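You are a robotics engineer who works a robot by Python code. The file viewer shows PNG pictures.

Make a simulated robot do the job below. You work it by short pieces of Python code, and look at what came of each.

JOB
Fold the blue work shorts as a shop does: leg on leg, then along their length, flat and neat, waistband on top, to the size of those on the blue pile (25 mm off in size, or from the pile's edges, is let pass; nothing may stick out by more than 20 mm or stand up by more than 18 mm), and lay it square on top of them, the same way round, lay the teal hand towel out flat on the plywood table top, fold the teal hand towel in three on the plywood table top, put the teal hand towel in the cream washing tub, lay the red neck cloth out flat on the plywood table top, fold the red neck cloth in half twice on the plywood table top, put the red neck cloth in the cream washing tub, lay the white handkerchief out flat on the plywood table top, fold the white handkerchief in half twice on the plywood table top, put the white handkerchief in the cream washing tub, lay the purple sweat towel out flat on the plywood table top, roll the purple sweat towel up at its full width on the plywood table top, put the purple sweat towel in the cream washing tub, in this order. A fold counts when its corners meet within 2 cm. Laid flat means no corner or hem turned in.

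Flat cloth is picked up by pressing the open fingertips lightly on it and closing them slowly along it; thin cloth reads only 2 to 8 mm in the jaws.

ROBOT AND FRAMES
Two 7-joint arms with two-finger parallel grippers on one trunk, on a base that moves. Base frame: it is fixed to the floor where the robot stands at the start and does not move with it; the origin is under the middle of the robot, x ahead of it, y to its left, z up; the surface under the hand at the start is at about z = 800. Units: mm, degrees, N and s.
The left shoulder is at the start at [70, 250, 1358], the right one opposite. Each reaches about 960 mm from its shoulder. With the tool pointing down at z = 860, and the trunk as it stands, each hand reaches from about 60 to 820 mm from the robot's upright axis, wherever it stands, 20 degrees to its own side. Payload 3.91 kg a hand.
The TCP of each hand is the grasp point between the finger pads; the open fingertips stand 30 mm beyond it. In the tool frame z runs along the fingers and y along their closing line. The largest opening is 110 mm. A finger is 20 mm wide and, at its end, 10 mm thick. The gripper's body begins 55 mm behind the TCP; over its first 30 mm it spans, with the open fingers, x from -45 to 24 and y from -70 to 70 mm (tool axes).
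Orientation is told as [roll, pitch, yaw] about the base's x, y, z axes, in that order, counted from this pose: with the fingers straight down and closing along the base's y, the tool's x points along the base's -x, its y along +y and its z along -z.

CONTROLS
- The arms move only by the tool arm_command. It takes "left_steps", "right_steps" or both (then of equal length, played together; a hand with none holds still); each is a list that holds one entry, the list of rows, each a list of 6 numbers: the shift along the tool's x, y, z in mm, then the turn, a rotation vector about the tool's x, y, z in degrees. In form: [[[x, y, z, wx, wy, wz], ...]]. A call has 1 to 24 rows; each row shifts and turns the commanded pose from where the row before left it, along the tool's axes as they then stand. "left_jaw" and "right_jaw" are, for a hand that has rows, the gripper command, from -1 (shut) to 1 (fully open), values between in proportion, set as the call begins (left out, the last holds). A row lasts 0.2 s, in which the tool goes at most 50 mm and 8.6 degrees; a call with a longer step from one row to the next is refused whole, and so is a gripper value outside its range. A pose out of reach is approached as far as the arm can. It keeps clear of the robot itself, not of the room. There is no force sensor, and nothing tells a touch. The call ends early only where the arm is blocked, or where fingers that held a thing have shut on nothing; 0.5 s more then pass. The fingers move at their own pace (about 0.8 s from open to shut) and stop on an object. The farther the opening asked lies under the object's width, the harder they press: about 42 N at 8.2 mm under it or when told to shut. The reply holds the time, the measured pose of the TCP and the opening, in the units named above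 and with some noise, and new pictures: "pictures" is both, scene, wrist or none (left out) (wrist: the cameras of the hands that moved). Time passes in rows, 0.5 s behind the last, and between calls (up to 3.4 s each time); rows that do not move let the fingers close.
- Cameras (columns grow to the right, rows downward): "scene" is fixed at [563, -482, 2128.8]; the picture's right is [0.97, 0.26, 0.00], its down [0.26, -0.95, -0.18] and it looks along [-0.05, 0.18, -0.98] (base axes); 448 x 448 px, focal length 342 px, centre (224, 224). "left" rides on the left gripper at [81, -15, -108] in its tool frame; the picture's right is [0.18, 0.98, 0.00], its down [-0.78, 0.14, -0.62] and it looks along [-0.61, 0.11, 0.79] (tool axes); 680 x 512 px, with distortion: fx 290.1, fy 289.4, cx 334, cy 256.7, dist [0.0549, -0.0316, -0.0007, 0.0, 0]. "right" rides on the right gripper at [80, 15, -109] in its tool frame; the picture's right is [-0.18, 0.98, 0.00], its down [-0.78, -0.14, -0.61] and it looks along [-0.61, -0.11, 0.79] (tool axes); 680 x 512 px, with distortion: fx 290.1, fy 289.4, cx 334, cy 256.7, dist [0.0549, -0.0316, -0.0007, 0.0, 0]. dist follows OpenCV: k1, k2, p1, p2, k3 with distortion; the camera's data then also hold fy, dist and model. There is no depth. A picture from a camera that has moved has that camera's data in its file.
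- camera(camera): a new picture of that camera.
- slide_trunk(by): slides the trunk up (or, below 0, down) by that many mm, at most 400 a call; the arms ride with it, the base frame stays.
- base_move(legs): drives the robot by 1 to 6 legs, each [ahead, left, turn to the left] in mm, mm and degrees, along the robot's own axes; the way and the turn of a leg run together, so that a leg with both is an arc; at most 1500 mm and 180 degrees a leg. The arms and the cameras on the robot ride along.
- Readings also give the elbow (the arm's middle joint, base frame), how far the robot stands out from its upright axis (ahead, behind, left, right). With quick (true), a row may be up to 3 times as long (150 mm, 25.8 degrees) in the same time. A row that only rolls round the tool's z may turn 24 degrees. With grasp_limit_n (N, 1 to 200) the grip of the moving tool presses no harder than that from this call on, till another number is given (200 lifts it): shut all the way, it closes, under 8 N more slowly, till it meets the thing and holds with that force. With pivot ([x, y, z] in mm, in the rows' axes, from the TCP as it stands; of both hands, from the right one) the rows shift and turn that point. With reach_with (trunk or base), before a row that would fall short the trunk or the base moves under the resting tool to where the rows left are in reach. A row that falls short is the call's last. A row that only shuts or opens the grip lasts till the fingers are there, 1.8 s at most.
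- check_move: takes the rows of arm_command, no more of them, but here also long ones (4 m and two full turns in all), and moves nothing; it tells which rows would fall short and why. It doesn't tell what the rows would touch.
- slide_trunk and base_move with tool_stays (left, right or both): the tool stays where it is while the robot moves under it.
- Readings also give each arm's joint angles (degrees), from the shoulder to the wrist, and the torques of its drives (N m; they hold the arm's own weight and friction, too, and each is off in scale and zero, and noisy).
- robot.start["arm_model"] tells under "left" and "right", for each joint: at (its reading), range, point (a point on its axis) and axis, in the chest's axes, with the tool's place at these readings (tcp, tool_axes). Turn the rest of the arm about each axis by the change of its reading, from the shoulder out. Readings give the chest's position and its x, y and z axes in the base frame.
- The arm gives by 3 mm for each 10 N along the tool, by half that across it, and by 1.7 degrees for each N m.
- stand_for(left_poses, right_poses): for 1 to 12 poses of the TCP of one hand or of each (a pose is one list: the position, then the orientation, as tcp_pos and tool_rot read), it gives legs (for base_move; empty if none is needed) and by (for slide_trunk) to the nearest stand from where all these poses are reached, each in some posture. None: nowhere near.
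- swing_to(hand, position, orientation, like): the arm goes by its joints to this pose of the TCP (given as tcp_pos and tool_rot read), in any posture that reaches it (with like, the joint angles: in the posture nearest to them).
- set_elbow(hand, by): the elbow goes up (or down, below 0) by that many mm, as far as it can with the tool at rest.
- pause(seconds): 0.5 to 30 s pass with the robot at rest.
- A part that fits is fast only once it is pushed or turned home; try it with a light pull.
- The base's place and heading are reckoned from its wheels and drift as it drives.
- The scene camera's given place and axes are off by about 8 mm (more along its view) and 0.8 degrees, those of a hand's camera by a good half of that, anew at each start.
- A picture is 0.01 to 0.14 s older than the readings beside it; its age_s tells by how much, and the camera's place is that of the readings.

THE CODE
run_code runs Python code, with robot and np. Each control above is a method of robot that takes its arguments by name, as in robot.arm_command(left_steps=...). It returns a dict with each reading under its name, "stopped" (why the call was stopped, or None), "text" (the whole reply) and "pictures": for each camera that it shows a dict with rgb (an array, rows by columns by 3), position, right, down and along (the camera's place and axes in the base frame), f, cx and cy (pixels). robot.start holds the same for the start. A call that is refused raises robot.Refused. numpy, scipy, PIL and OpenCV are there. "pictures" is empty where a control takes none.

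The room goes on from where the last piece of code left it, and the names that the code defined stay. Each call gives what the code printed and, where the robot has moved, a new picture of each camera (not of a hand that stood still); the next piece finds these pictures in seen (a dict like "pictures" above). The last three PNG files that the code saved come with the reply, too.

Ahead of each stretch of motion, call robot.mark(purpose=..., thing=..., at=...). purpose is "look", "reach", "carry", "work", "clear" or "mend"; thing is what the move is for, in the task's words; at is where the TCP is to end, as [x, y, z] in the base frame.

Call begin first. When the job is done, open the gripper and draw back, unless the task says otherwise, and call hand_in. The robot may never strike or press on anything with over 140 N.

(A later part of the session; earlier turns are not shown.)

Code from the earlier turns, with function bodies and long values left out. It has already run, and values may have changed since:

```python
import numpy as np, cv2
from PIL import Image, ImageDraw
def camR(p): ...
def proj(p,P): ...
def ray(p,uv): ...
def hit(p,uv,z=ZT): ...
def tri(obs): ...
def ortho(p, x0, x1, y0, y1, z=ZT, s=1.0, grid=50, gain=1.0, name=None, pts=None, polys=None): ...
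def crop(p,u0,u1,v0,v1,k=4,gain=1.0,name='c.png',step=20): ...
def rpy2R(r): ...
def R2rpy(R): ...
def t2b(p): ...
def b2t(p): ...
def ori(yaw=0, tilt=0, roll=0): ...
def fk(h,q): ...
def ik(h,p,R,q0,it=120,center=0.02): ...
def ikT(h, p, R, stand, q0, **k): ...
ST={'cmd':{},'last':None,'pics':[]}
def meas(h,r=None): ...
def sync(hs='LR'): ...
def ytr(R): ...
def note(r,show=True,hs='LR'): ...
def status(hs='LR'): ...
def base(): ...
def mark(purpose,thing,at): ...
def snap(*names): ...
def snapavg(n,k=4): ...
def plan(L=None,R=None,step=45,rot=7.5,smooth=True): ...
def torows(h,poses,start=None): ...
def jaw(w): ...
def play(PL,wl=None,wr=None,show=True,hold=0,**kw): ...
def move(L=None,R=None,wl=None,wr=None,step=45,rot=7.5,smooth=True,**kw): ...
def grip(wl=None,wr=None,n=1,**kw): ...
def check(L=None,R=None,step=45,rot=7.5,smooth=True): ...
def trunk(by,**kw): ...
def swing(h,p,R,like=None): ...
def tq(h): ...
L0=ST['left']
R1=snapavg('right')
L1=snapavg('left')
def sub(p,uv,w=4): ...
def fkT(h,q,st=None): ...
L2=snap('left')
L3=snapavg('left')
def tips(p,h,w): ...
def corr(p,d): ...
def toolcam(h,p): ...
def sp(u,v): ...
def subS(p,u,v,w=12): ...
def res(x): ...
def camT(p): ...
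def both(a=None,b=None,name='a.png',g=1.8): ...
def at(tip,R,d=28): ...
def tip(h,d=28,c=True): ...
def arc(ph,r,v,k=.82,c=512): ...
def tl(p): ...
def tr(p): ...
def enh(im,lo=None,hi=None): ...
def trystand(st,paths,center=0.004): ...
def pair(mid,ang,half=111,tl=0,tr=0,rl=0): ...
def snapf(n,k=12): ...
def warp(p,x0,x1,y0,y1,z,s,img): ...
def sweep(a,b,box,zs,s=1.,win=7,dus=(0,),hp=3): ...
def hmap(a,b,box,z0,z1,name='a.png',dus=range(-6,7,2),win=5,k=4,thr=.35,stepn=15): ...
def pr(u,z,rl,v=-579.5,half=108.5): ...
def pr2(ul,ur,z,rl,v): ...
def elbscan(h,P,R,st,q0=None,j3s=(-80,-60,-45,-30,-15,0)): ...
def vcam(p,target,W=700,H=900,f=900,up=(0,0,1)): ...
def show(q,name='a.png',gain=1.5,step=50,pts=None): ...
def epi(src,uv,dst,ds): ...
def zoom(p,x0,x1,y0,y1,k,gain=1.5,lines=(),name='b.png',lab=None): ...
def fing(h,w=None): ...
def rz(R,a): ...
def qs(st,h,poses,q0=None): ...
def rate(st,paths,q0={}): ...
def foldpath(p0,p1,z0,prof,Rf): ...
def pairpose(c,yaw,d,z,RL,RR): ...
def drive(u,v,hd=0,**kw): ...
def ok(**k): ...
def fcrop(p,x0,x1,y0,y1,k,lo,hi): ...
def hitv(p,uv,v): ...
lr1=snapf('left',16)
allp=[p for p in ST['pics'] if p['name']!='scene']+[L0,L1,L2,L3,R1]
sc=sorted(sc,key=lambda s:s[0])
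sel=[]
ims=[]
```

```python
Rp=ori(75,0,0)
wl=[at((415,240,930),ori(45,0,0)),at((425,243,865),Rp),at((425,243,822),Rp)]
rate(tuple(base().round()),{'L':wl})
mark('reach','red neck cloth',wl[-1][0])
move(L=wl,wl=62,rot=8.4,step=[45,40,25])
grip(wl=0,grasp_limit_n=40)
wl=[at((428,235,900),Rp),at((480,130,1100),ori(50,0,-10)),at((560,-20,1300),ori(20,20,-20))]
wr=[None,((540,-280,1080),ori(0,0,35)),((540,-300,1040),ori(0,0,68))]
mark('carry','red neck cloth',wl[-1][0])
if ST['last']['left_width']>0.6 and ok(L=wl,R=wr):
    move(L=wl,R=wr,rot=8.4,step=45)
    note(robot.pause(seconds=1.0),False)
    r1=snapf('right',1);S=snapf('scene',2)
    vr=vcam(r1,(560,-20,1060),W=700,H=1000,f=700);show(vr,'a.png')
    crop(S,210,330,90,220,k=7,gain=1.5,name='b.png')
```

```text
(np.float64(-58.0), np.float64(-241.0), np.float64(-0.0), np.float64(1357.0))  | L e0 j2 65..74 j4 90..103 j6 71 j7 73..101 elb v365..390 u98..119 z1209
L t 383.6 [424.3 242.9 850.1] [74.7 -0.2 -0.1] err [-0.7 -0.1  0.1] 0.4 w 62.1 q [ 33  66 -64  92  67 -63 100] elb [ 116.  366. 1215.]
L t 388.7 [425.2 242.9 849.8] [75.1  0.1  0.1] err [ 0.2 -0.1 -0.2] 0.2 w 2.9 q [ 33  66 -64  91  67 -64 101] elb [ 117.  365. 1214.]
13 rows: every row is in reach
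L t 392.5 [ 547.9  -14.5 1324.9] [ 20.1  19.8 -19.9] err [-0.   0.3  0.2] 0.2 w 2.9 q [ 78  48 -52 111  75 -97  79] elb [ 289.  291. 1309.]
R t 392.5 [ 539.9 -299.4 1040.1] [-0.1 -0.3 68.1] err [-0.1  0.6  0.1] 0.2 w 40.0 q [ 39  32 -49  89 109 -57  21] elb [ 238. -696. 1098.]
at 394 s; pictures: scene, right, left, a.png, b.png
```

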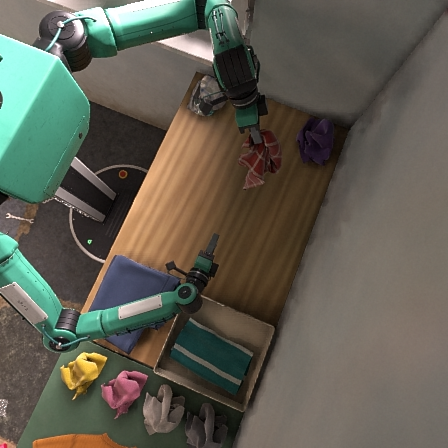

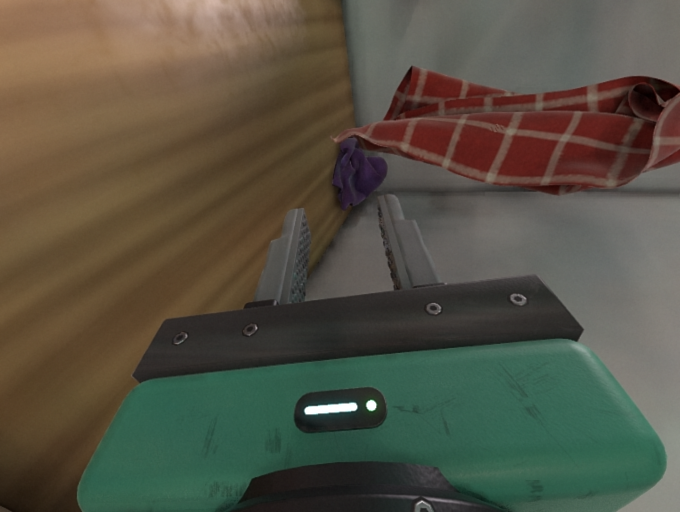

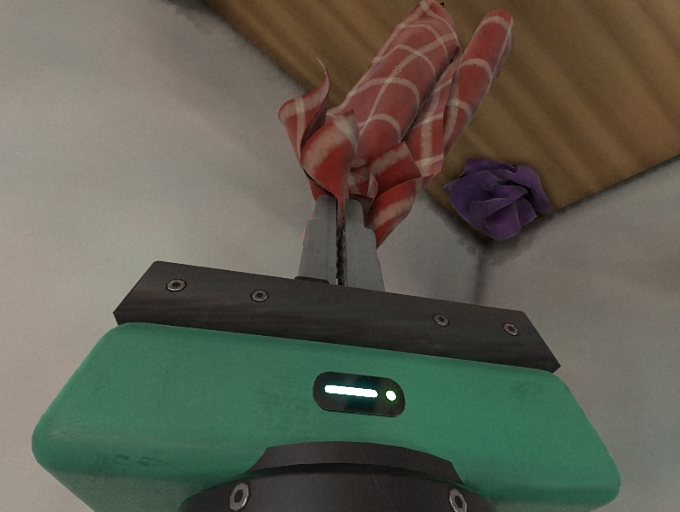

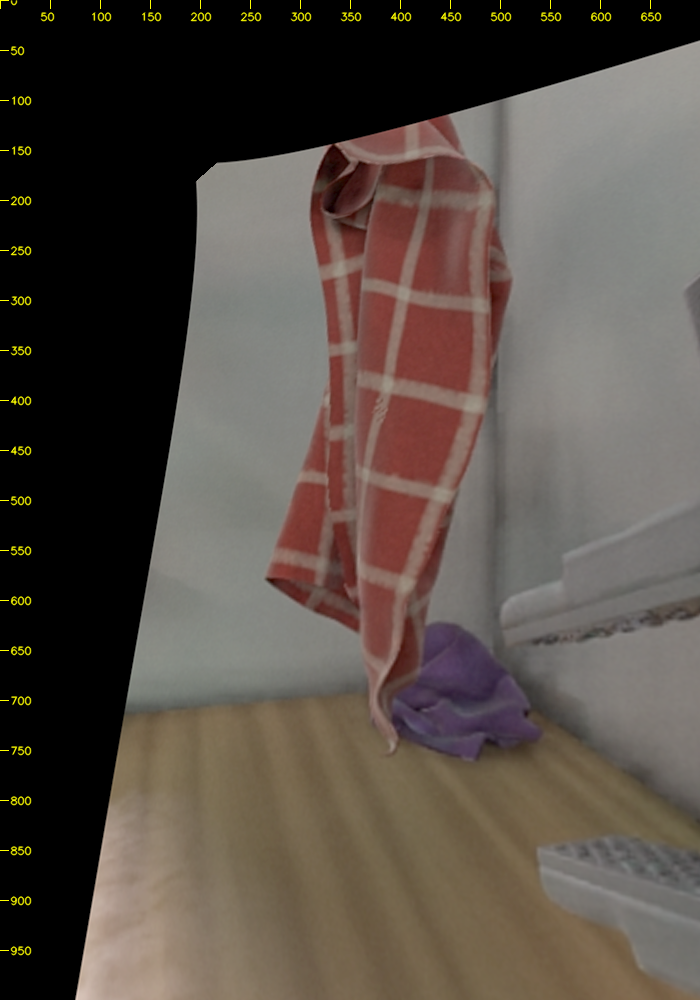

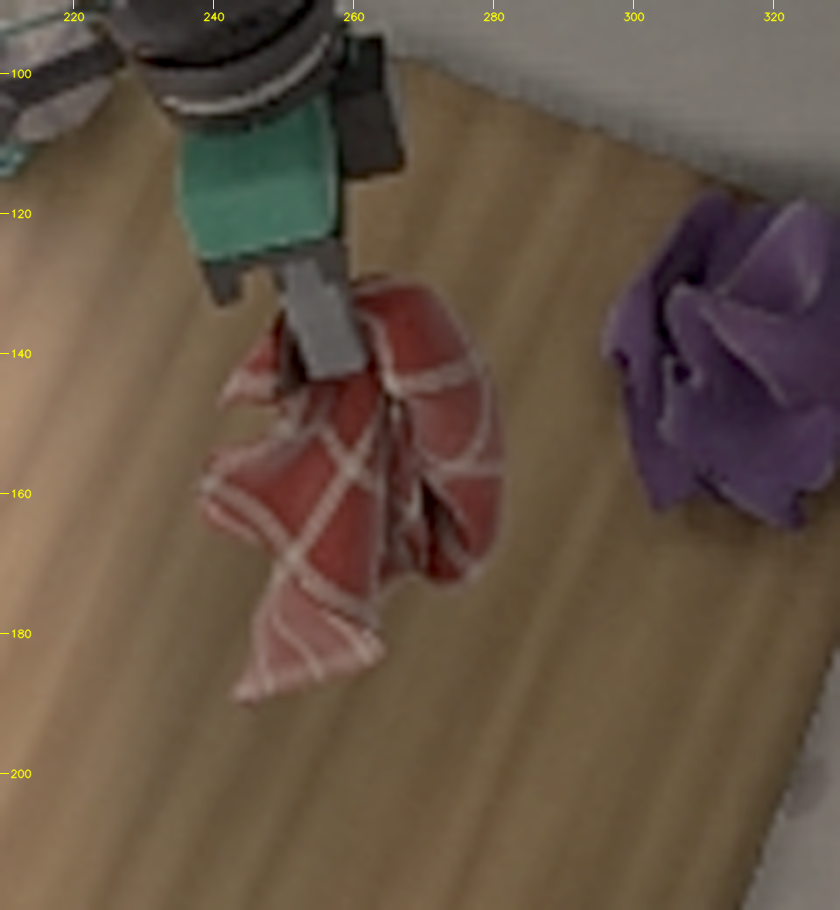

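```python
r1=snapf('right',2);S=snapf('scene',4)
vr=vcam(r1,(570,-20,960),W=700,H=700,f=1600);show(vr,'a.png')
crop(S,225,295,140,205,k=12,gain=1.5,name='b.png')
```

```text
at 397 s; pictures: a.png, b.png
```

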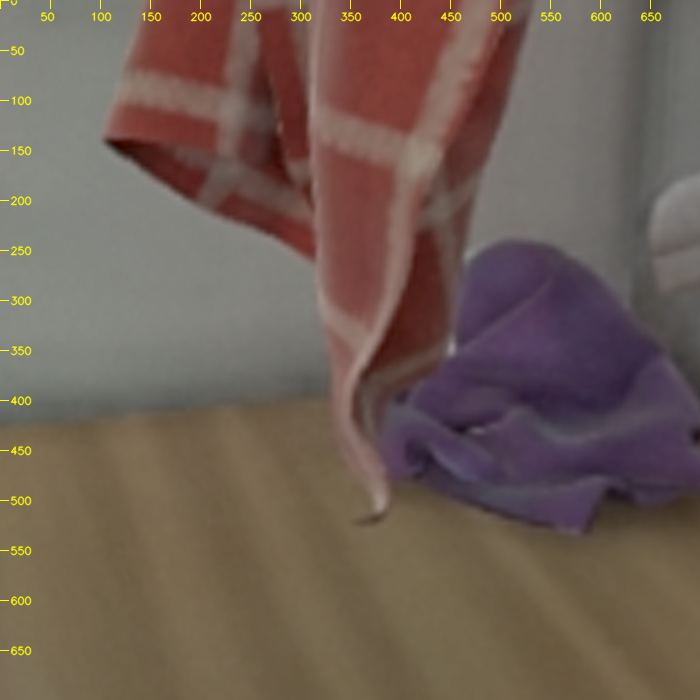

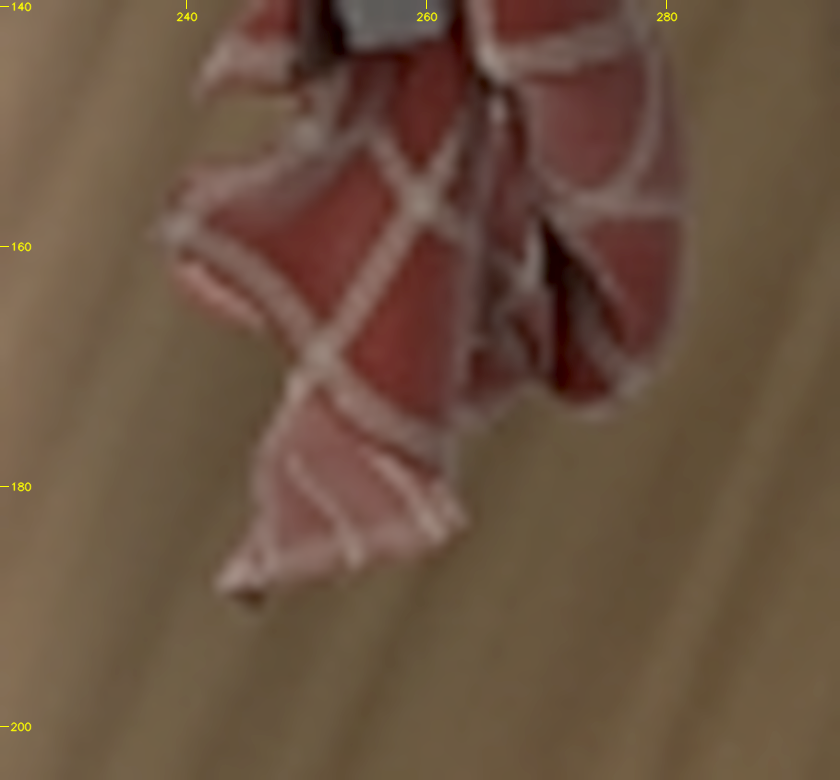

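```python
ds=np.arange(340,480,10)
uvs=[(375,520),(352,390),(400,270),(420,150),(450,350),(105,138)]
ls=[epi(vr,uv,S,ds) for uv in uvs]
zoom(S,225,295,140,205,12,lines=ls,lab=ds,name='b.png')
for uv in uvs: print(uv,[epi(vr,uv,S,[d])[0].round().tolist() for d in (380,400,420,440)])
```

```text
(375, 520) [[561.0, -71.0, 935.0], [567.0, -53.0, 926.0], [572.0, -36.0, 918.0], [578.0, -19.0, 910.0]]
(352, 390) [[559.0, -58.0, 963.0], [565.0, -40.0, 956.0], [570.0, -22.0, 950.0], [575.0, -4.0, 943.0]]
(400, 270) [[573.0, -53.0, 990.0], [579.0, -35.0, 985.0], [585.0, -17.0, 980.0], [591.0, 2.0, 974.0]]
(420, 150) [[579.0, -48.0, 1018.0], [585.0, -30.0, 1014.0], [592.0, -11.0, 1010.0], [598.0, 7.0, 1006.0]]
(450, 350) [[582.0, -62.0, 972.0], [589.0, -44.0, 966.0], [595.0, -27.0, 960.0], [602.0, -9.0, 953.0]]
(105, 138) [[507.0, -31.0, 1021.0], [510.0, -11.0, 1018.0], [513.0, 8.0, 1014.0], [515.0, 28.0, 1010.0]]
at 397 s; pictures: b.png
```

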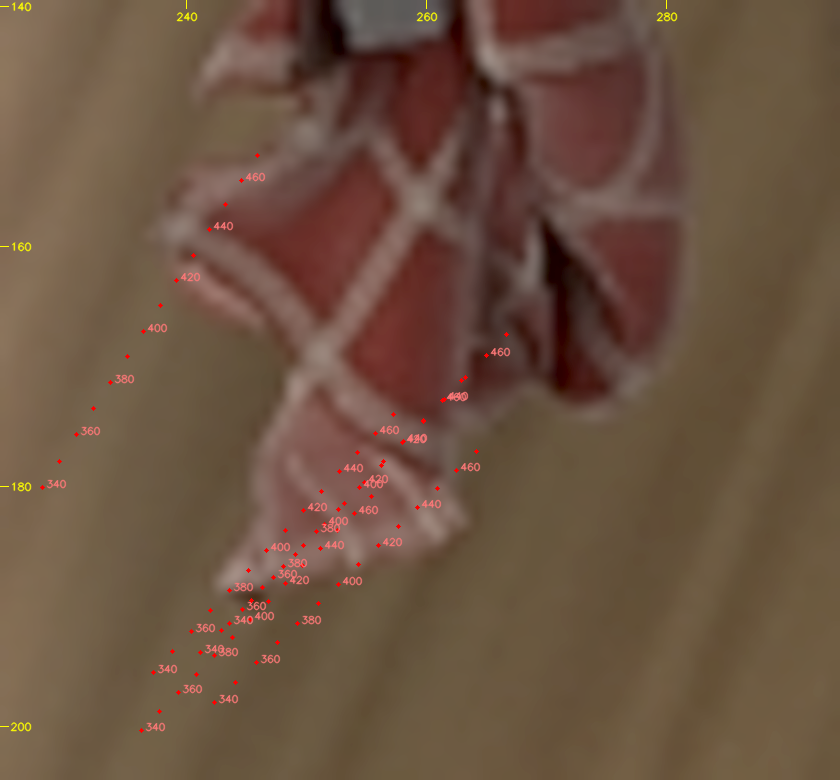

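```python
wl=[at((560,-20,1350),ori(20,22,-20))];wr=[((537,-125,992),ori(68,90))]
mark('reach','red neck cloth',(563,-58,992))
if ok(L=wl,R=wr,rot=8.4):
    move(L=wl,R=wr,wr=55,rot=8.4)
    r4=snapf('right',1);S=snapf('scene',2)
    pts=[(568,-49,974),(559,-58,1013),(570,-62,1042),(602,-9,1003)]
    vr4=vcam(r4,(568,-49,995),W=800,H=700,f=900);show(vr4,'a.png',pts=pts)
    zoom(S,215,285,150,220,12,lines=fing('R')+[pts],name='b.png')
```

```text
11 rows: every row is in reach
L t 400.3 [ 547.1  -13.9 1375.1] [ 19.9  22.  -20. ] err [-0.   1.3  0.7] 0.1 w 2.9 q [  83   46  -50  109   77 -101   80] elb [ 303.  282. 1333.]
R t 400.3 [ 536.3 -124.3  992.8] [68.2 90.   0.1] err [-0.7  0.7  0.8] 0.2 w 55.0 q [ 21   6 -40  82 102 -30 -83] elb [ 166. -525.  990.]
at 401 s; pictures: scene, right, left, a.png, b.png
```

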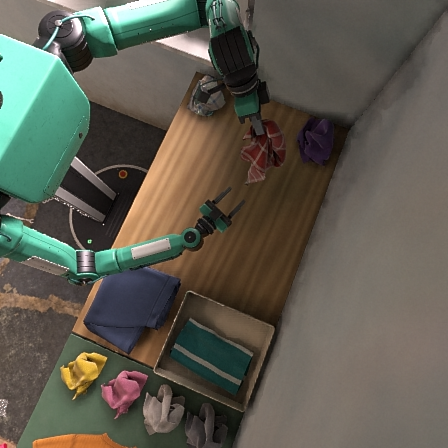

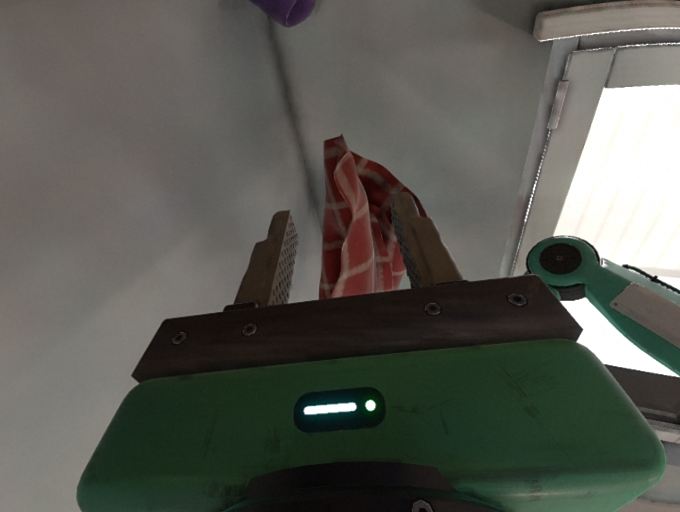

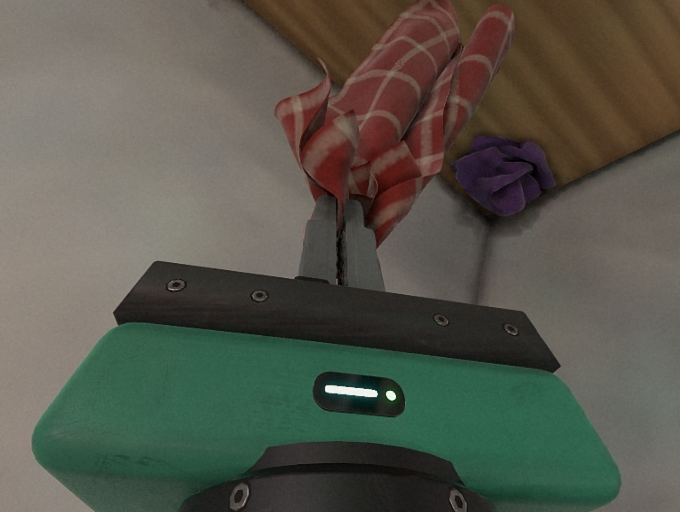

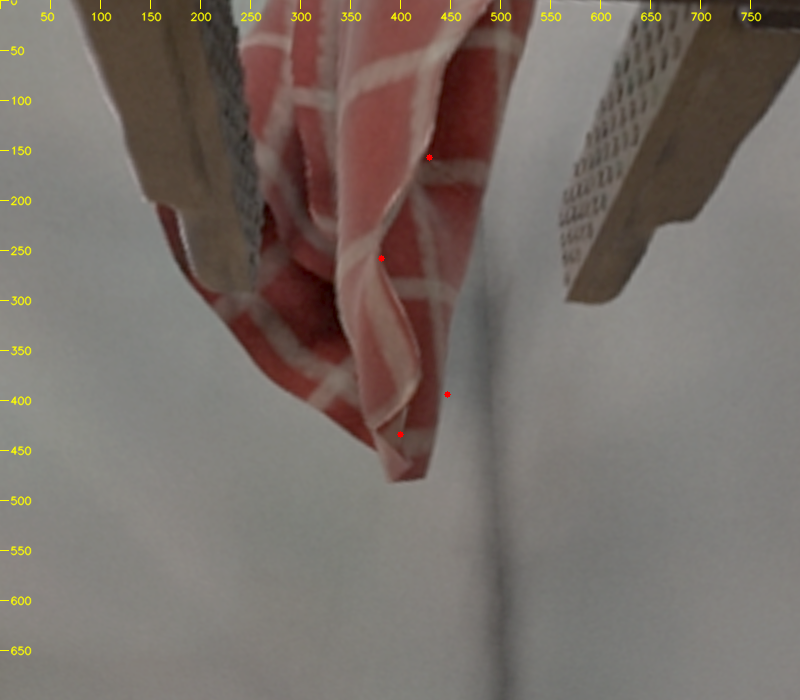

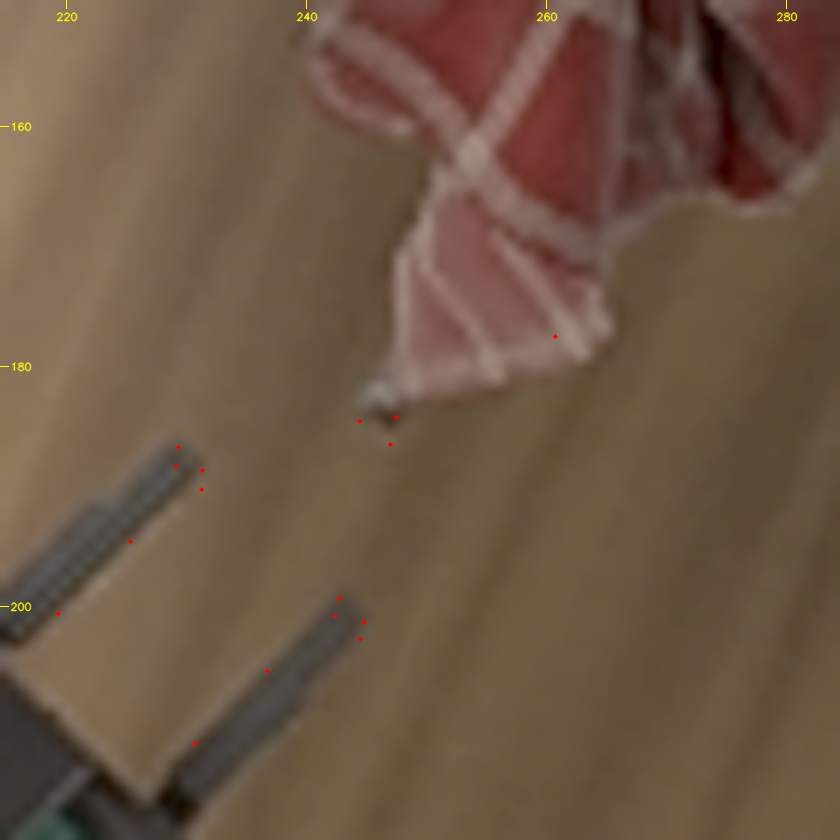

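```python
move(R=[((561,-54,993),ori(68,90))],step=35,wr=46)
r4=snapf('right',1)
grip(wr=0,grasp_limit_n=40)
r5=snapf('right',2);S=snapf('scene',2)
Image.fromarray(np.hstack([crop(p,240,460,100,310,k=3,gain=2,name=None) for p in (r4,r5)])).save('a.png')
crop(S,215,295,110,210,k=9,gain=1.5,name='b.png')
```

```text
R t 402.7 [560.  -53.8 993.7] [68.2 89.9  0.2] err [-1.   0.2  0.7] 0.3 w 45.8 q [ 26  -2 -41  71 102 -29 -86] elb [ 197. -462. 1004.]
R t 403.6 [560.  -53.6 993.3] [68.3 90.1 -0.1] err [-1.   0.4  0.3] 0.3 w 1.9 q [ 26  -3 -41  70 102 -29 -87] elb [ 196. -462. 1004.]
at 404 s; pictures: scene, right, a.png, b.png
```

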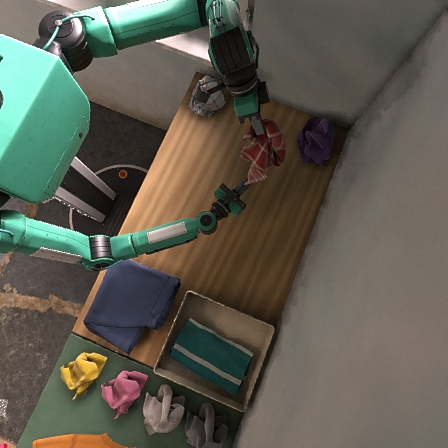

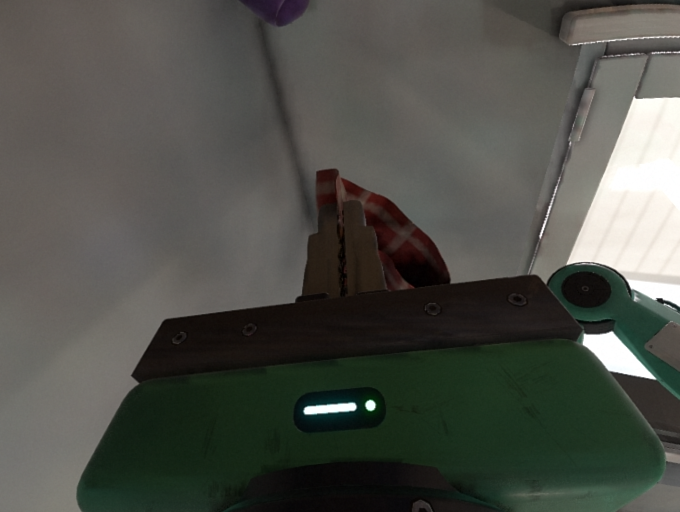

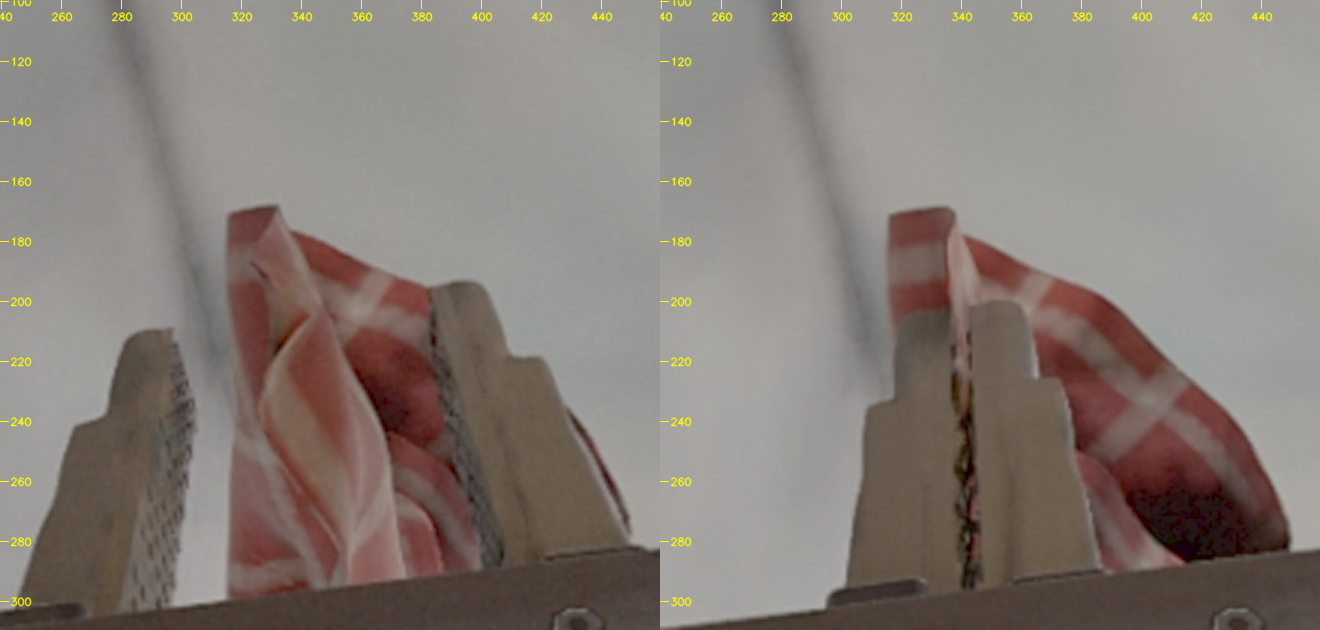

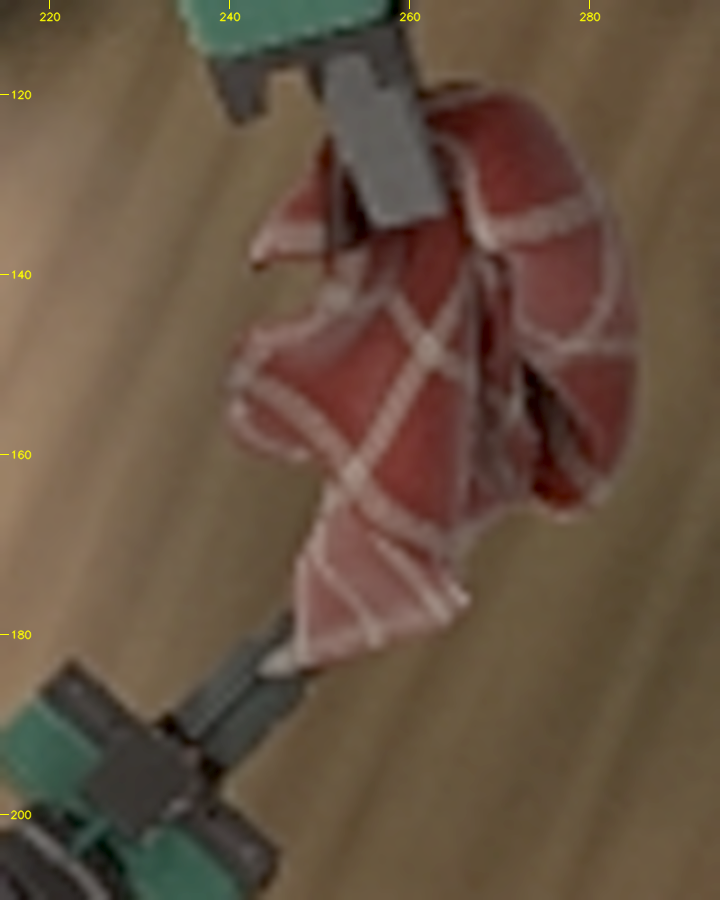

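```python
wl=[at((610,0,1310),ori(10,18,-20)),at((680,10,1215),ori(0,15,-20))]
wr=[at((610,-200,1080),ori(80,50,0)),at((680,-335,1215),ori(90,10,-15))]
mark('work','red neck cloth',wr[-1][0])
if ok(L=wl,R=wr,rot=8.4):
    move(L=wl,R=wr,rot=8.4,step=40)
    l8=snapf('left',1);r8=snapf('right',1);S=snapf('scene',2)
    crop(S,200,340,120,290,k=6,gain=1.5,name='b.png')
```

```text
11 rows: every row is in reach
L t 407.1 [ 672.6   20.  1240.6] [  0.1  14.9 -19.9] err [-0.1  0.7  0.2] 0.2 w 2.9 q [ 74  41 -54  81  80 -89  37] elb [ 319.  254. 1282.]
R t 407.1 [ 672.2 -339.6 1241.4] [ 89.8  10.  -14.8] err [-0.7  0.3 -0.2] 0.3 w 1.9 q [ 82  24 -67  78  74 -90 -40] elb [ 381. -638. 1316.]
at 408 s; pictures: scene, right, left, b.png
```

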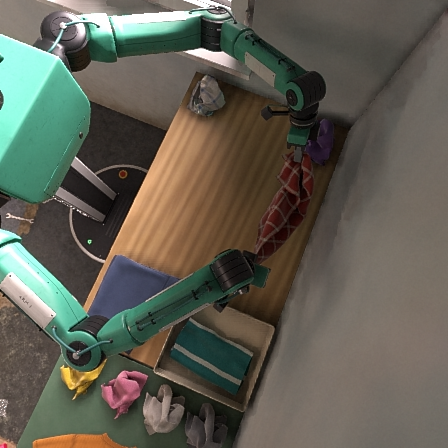

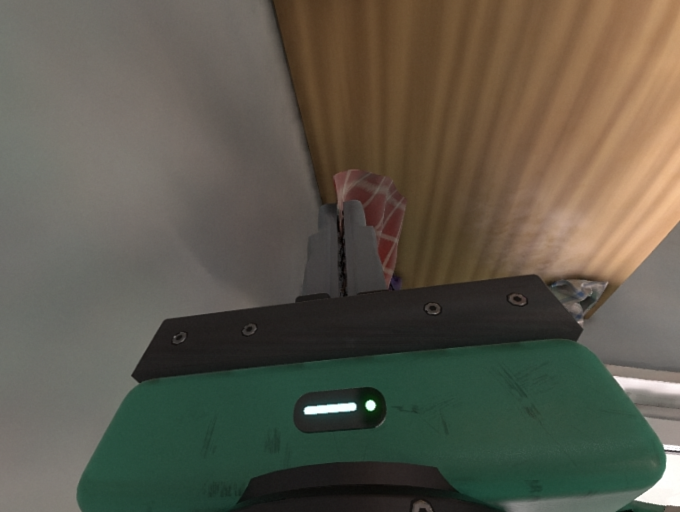

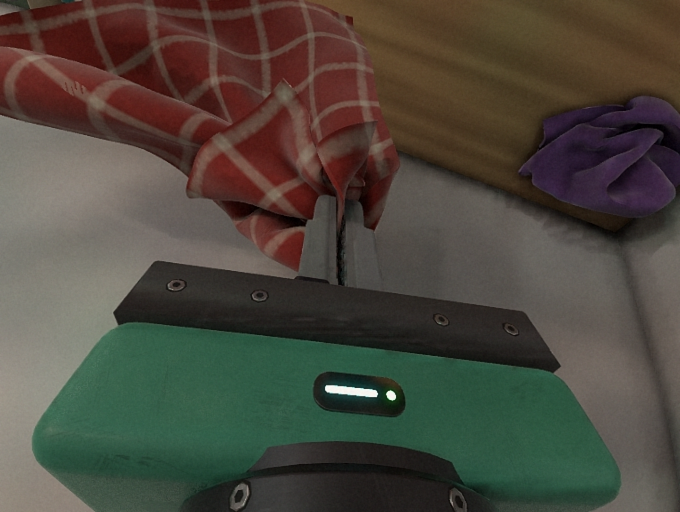

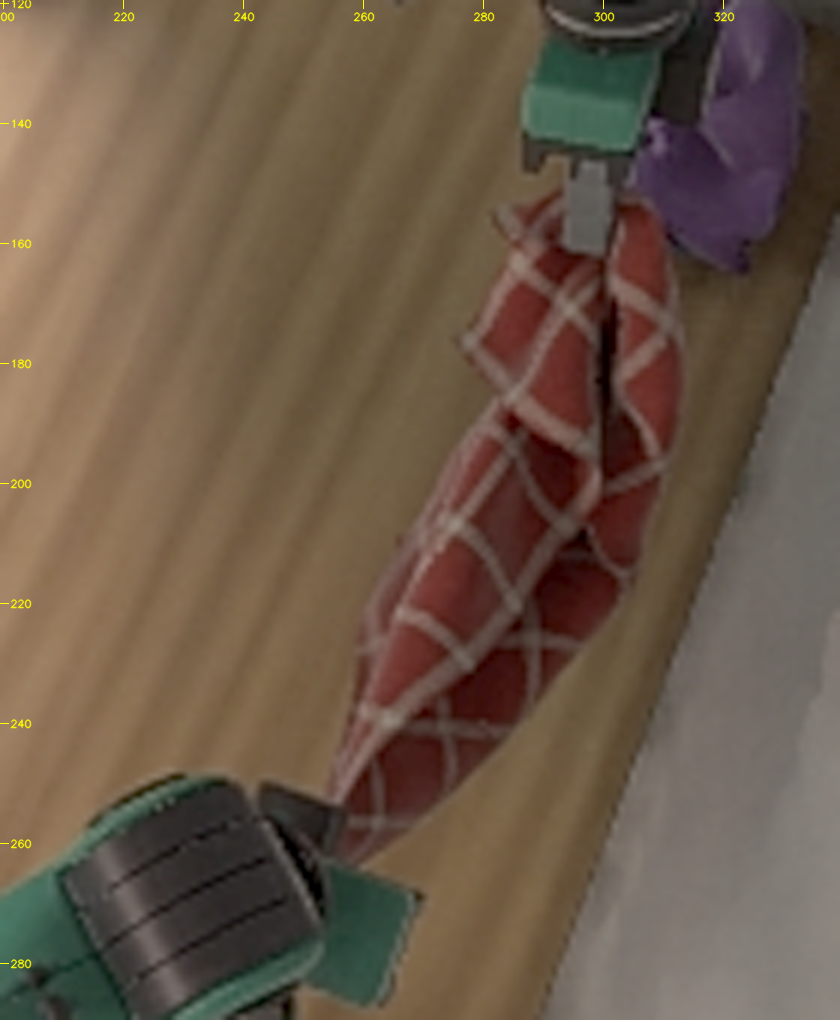

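```python
prof=[(705,1165),(660,1105),(540,985),(400,860),(330,826)]
wl=[at((u,10,z+8),ori(0,12,-15)) for u,z in prof]
wr=[at((u,-335,z),ori(90,5,-20)) for u,z in prof]
mark('work','red neck cloth',wr[-1][0])
move(L=wl,R=wr,step=[30,40,45,45,35])
S=snapf('scene',4);l8=snapf('left',3);r8=snapf('right',3)
ortho(S,220,760,-440,160,z=805,s=1.9,gain=1.5,name='a.png')
```

```text
L t 411.2 [324.6  17.  860.3] [  0.1  12.1 -14.9] err [ 0.4 -0.1 -0.2] 0.2 w 2.2 q [ 23  63 -69 120  40 -52  64] elb [  98.  355. 1178.]
R t 411.2 [ 320.6 -337.2  851.1] [ 90.2   5.  -20. ] err [ 0.1  0.2 -1.1] 0.2 w 1.9 q [ 41  37 -95 118  18 -76   1] elb [ 225. -717. 1104.]
at 412 s; pictures: scene, right, left, a.png
```

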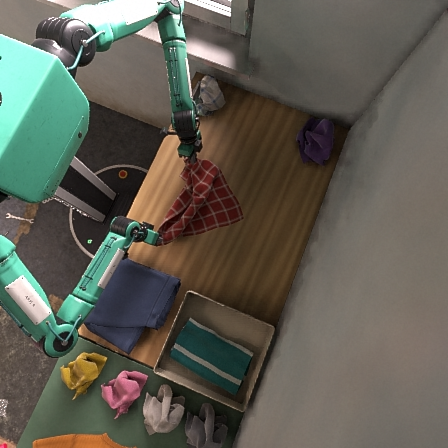

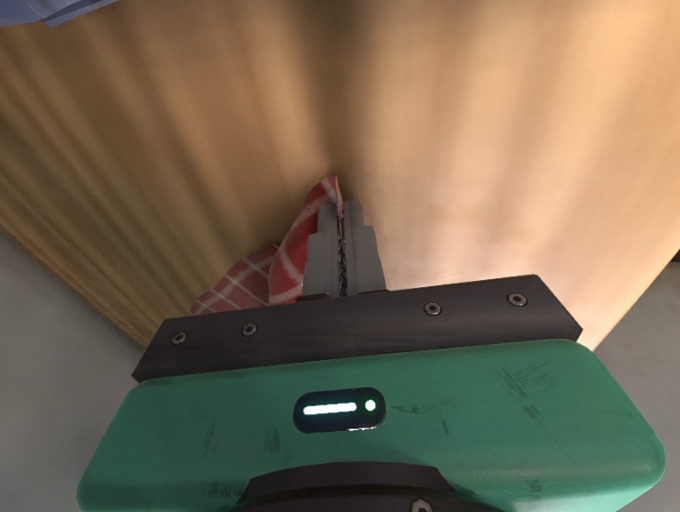

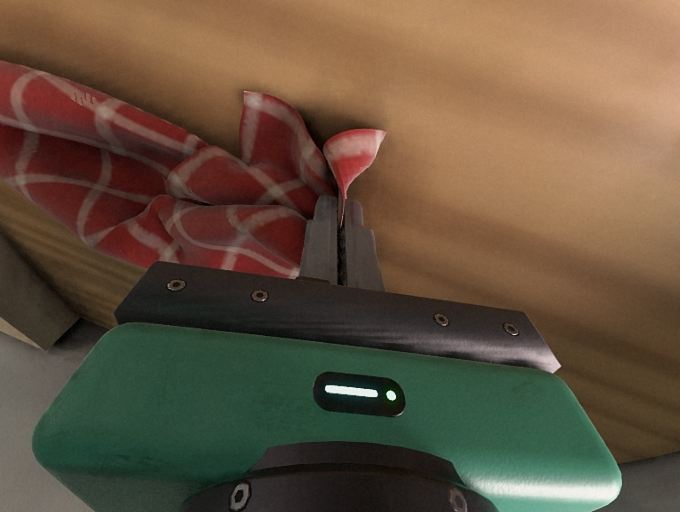

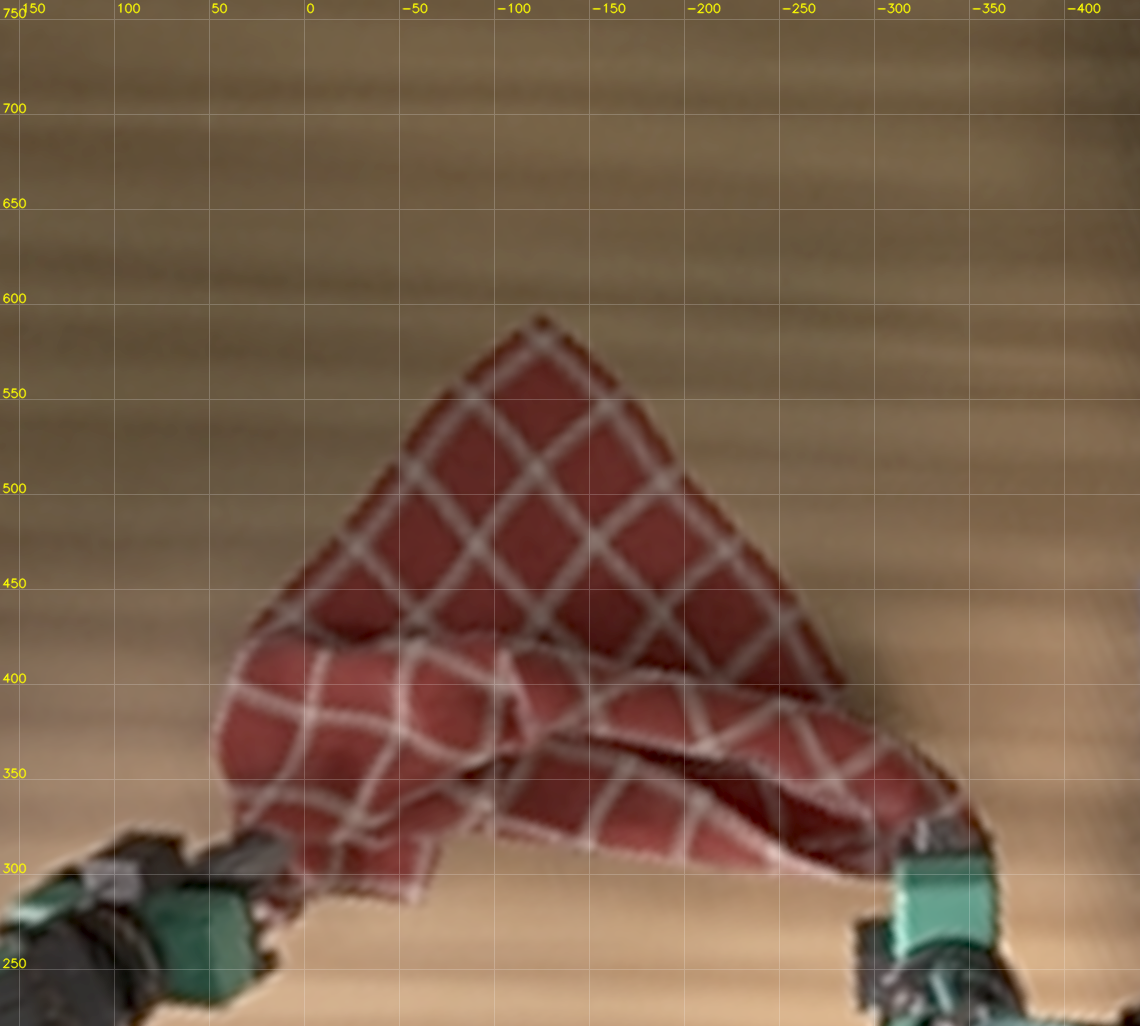

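```python
mark('clear','red neck cloth',(315,-30,910))
grip(wl=44)
move(L=[at((325,5,865),ori(0,8,-8)),at((312,-35,885),ori(0,0,0))],step=40)
l8=snapf('left',6);S=snapf('scene',4)
ortho(l8,240,400,-160,80,z=808,s=5,gain=1.6,name='a.png',grid=10)
ortho(S,220,660,-440,160,z=805,s=1.9,gain=1.5,name='b.png')
```

```text
L t 412.1 [324.   17.4 860.8] [  0.2  12.  -15. ] err [-0.2  0.4  0.3] 0.2 w 44.5 q [ 23  63 -69 120  40 -52  64] elb [  98.  355. 1179.]
L t 413.2 [312.4 -35.2 913.9] [0.2 0.2 0.1] err [ 0.4 -0.2  0.9] 0.3 w 44.5 q [ 33  51 -71 125  47 -87  70] elb [ 165.  305. 1138.]
at 413 s; pictures: scene, left, a.png, b.png
```

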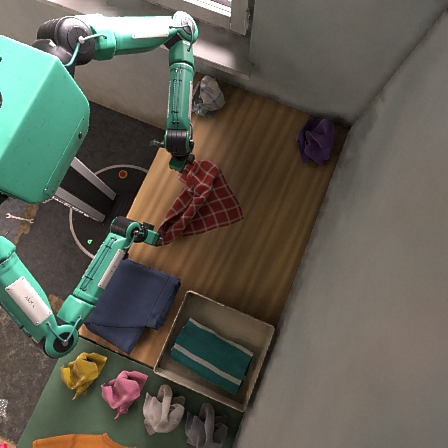

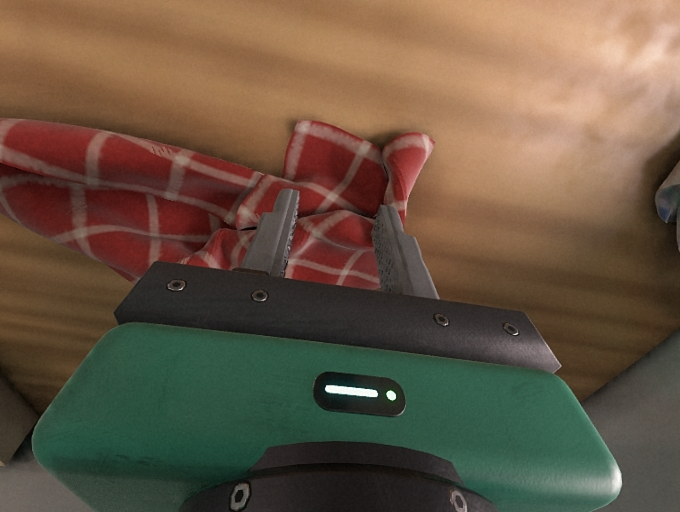

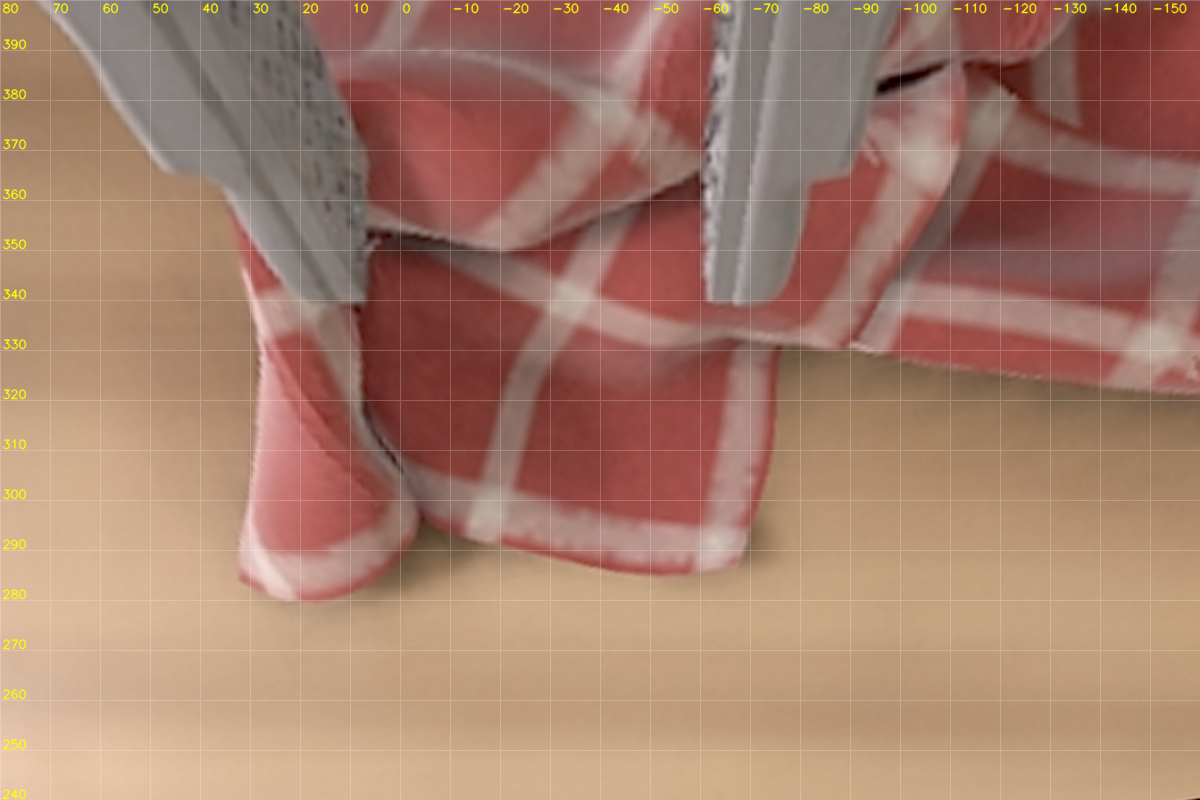

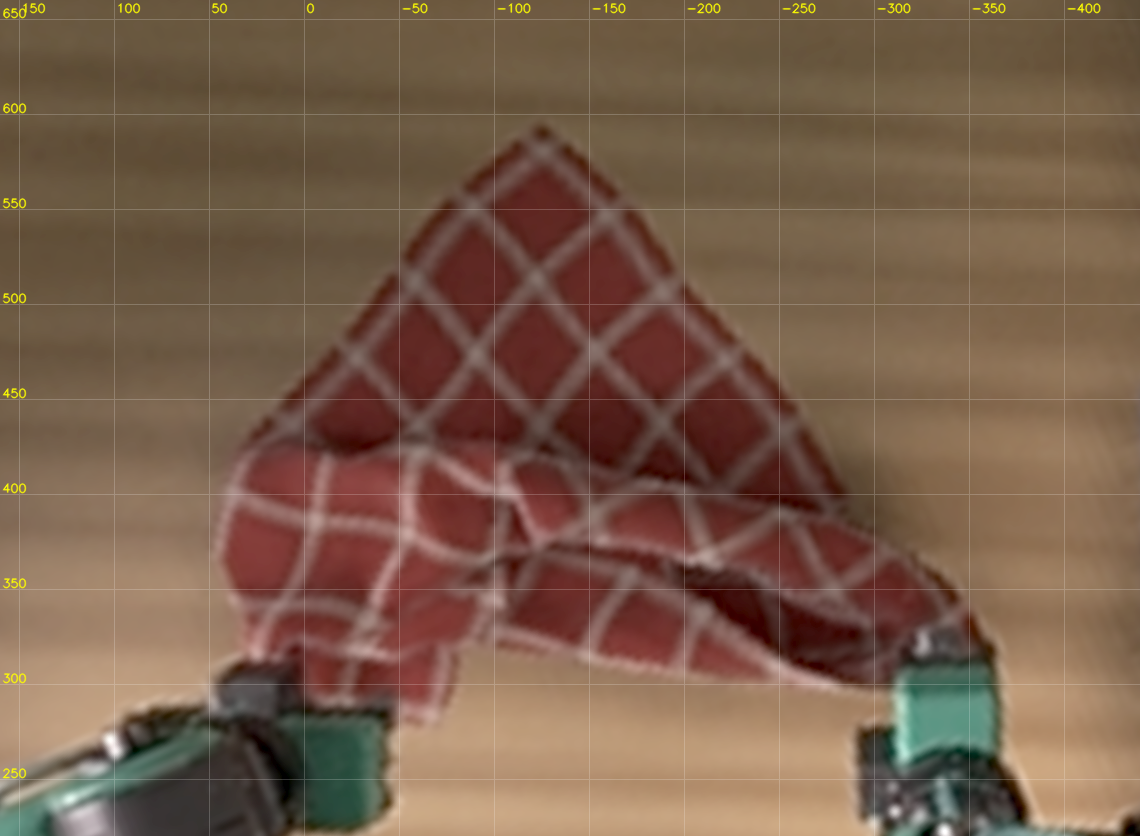

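```python
def mk(u0,u1,z0=1195,tl=(0,-10,0),vL=-30,vR=-350):
    us=[u0,(u0+u1)/2,u1];zs=[z0,1000,815]
    return {'L':[at((u,vL,z),ori(0,t,0)) for u,z,t in zip(us,zs,tl)],'R':[at((u,vR,z),ori(180,-t,-30)) for u,z,t in zip(us,zs,tl)]}
for st in [(-58,-241,0,1357),(-58,-200,0,1300),(-150,-200,0,1357)]:
    for u0,u1 in [(280,690),(330,740)]:
        print(u0,u1,end=' ');rate(st,mk(u0,u1,tl=(0,0,10)))
```

```text
280 690 (-58, -241, 0, 1357)  | L e1 j2 19..56 j4 47..144 j6 101 j7 32..88 elb v124..331 u249..345 z1168 | R e8 j2 16..59 j4 41..144 j6 63 j7 -167..-95 elb v-825..-587 u230..335 z1142
330 740 (-58, -241, 0, 1357)  | L e0 j2 6..54 j4 20..136 j6 101 j7 15..81 elb v35..325 u257..369 z1178 | R e8 j2 0..57 j4 6..136 j6 63 j7 -172..-101 elb v-818..-473 u241..366 z1171
280 690 (-58, -200, 0, 1300)  | L e0 j2 20..47 j4 55..140 j6 99 j7 40..94 elb v168..333 u292..362 z1146 | R e0 j2 25..67 j4 52..143 j6 69 j7 -162..-103 elb v-811..-602 u182..329 z1110
330 740 (-58, -200, 0, 1300)  | L e0 j2 10..47 j4 35..132 j6 100 j7 27..87 elb v105..331 u294..378 z1149 | R e0 j2 14..64 j4 31..135 j6 70 j7 -172..-108 elb v-800..-529 u203..356 z1113
280 690 (-150, -200, 0, 1357)  | L e44 j2 3..46 j4 19..128 j6 99 j7 19..81 elb v55..327 u208..282 z1187 | R e54 j2 8..62 j4 19..130 j6 66 j7 -166..-113 elb v-793..-488 u124..264 z1158
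330 740 (-150, -200, 0, 1357)  | L e95 j2 4..44 j4 19..119 j6 100 j7 18..75 elb v58..317 u218..281 z1186 | R e76 j2 1..58 j4 5..121 j6 68 j7 -172..-118 elb v-779..-444 u146..276 z1176
at 413 s; pictures: none, as the robot has not moved
```

```python
Re=ori(-50,0,0)
mark('reach','red neck cloth',(560,-135,830))
move(L=[at((440,-85,895),ori(-25,0,0)),at((560,-135,850),Re)],rot=8.4)
l8=snapf('left',4)
ortho(l8,500,640,-210,-50,z=805,s=5,gain=1.7,name='a.png',grid=10,pts=[(560,-135)])
```

```text
L t 415.5 [ 560.6 -134.7  878.3] [-49.6   0.    0.2] err [0.6 0.3 0.3] 0.4 w 44.5 q [ 54  23 -76  76  58 -81   3] elb [ 320.  142. 1140.]
at 416 s; pictures: scene, left, a.png
```

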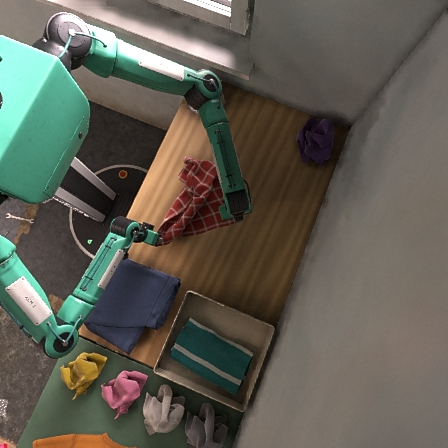

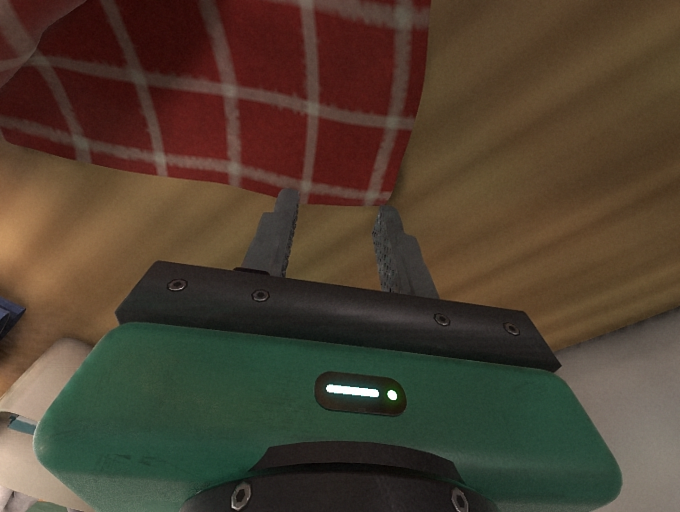

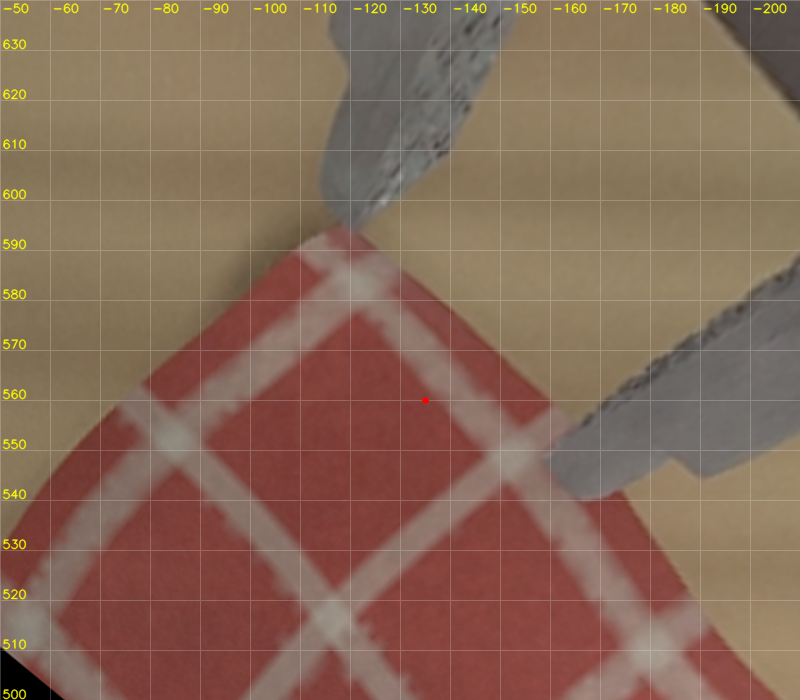

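```python
status()
import inspect
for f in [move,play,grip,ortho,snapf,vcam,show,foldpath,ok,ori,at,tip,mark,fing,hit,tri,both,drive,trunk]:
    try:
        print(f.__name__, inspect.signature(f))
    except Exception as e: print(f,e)
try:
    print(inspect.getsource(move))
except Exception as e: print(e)
```

```text
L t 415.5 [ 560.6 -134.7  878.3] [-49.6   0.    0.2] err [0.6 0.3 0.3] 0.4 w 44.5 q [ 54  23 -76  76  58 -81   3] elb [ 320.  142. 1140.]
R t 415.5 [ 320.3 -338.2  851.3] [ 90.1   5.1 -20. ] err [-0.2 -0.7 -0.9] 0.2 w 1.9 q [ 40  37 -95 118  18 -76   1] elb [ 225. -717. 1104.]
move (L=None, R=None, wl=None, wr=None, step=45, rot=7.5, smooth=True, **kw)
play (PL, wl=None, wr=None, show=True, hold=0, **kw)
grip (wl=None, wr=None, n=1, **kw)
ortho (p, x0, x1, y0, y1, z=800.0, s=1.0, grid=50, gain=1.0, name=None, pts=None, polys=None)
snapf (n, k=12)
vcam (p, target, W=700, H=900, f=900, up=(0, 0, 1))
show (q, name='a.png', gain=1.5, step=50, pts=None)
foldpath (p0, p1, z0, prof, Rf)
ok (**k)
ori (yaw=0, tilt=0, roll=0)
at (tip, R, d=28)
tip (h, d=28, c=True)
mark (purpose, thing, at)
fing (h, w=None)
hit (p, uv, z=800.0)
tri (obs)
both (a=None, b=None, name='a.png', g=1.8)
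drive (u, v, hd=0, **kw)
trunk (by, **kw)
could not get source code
at 416 s; pictures: none, as the robot has not moved
```

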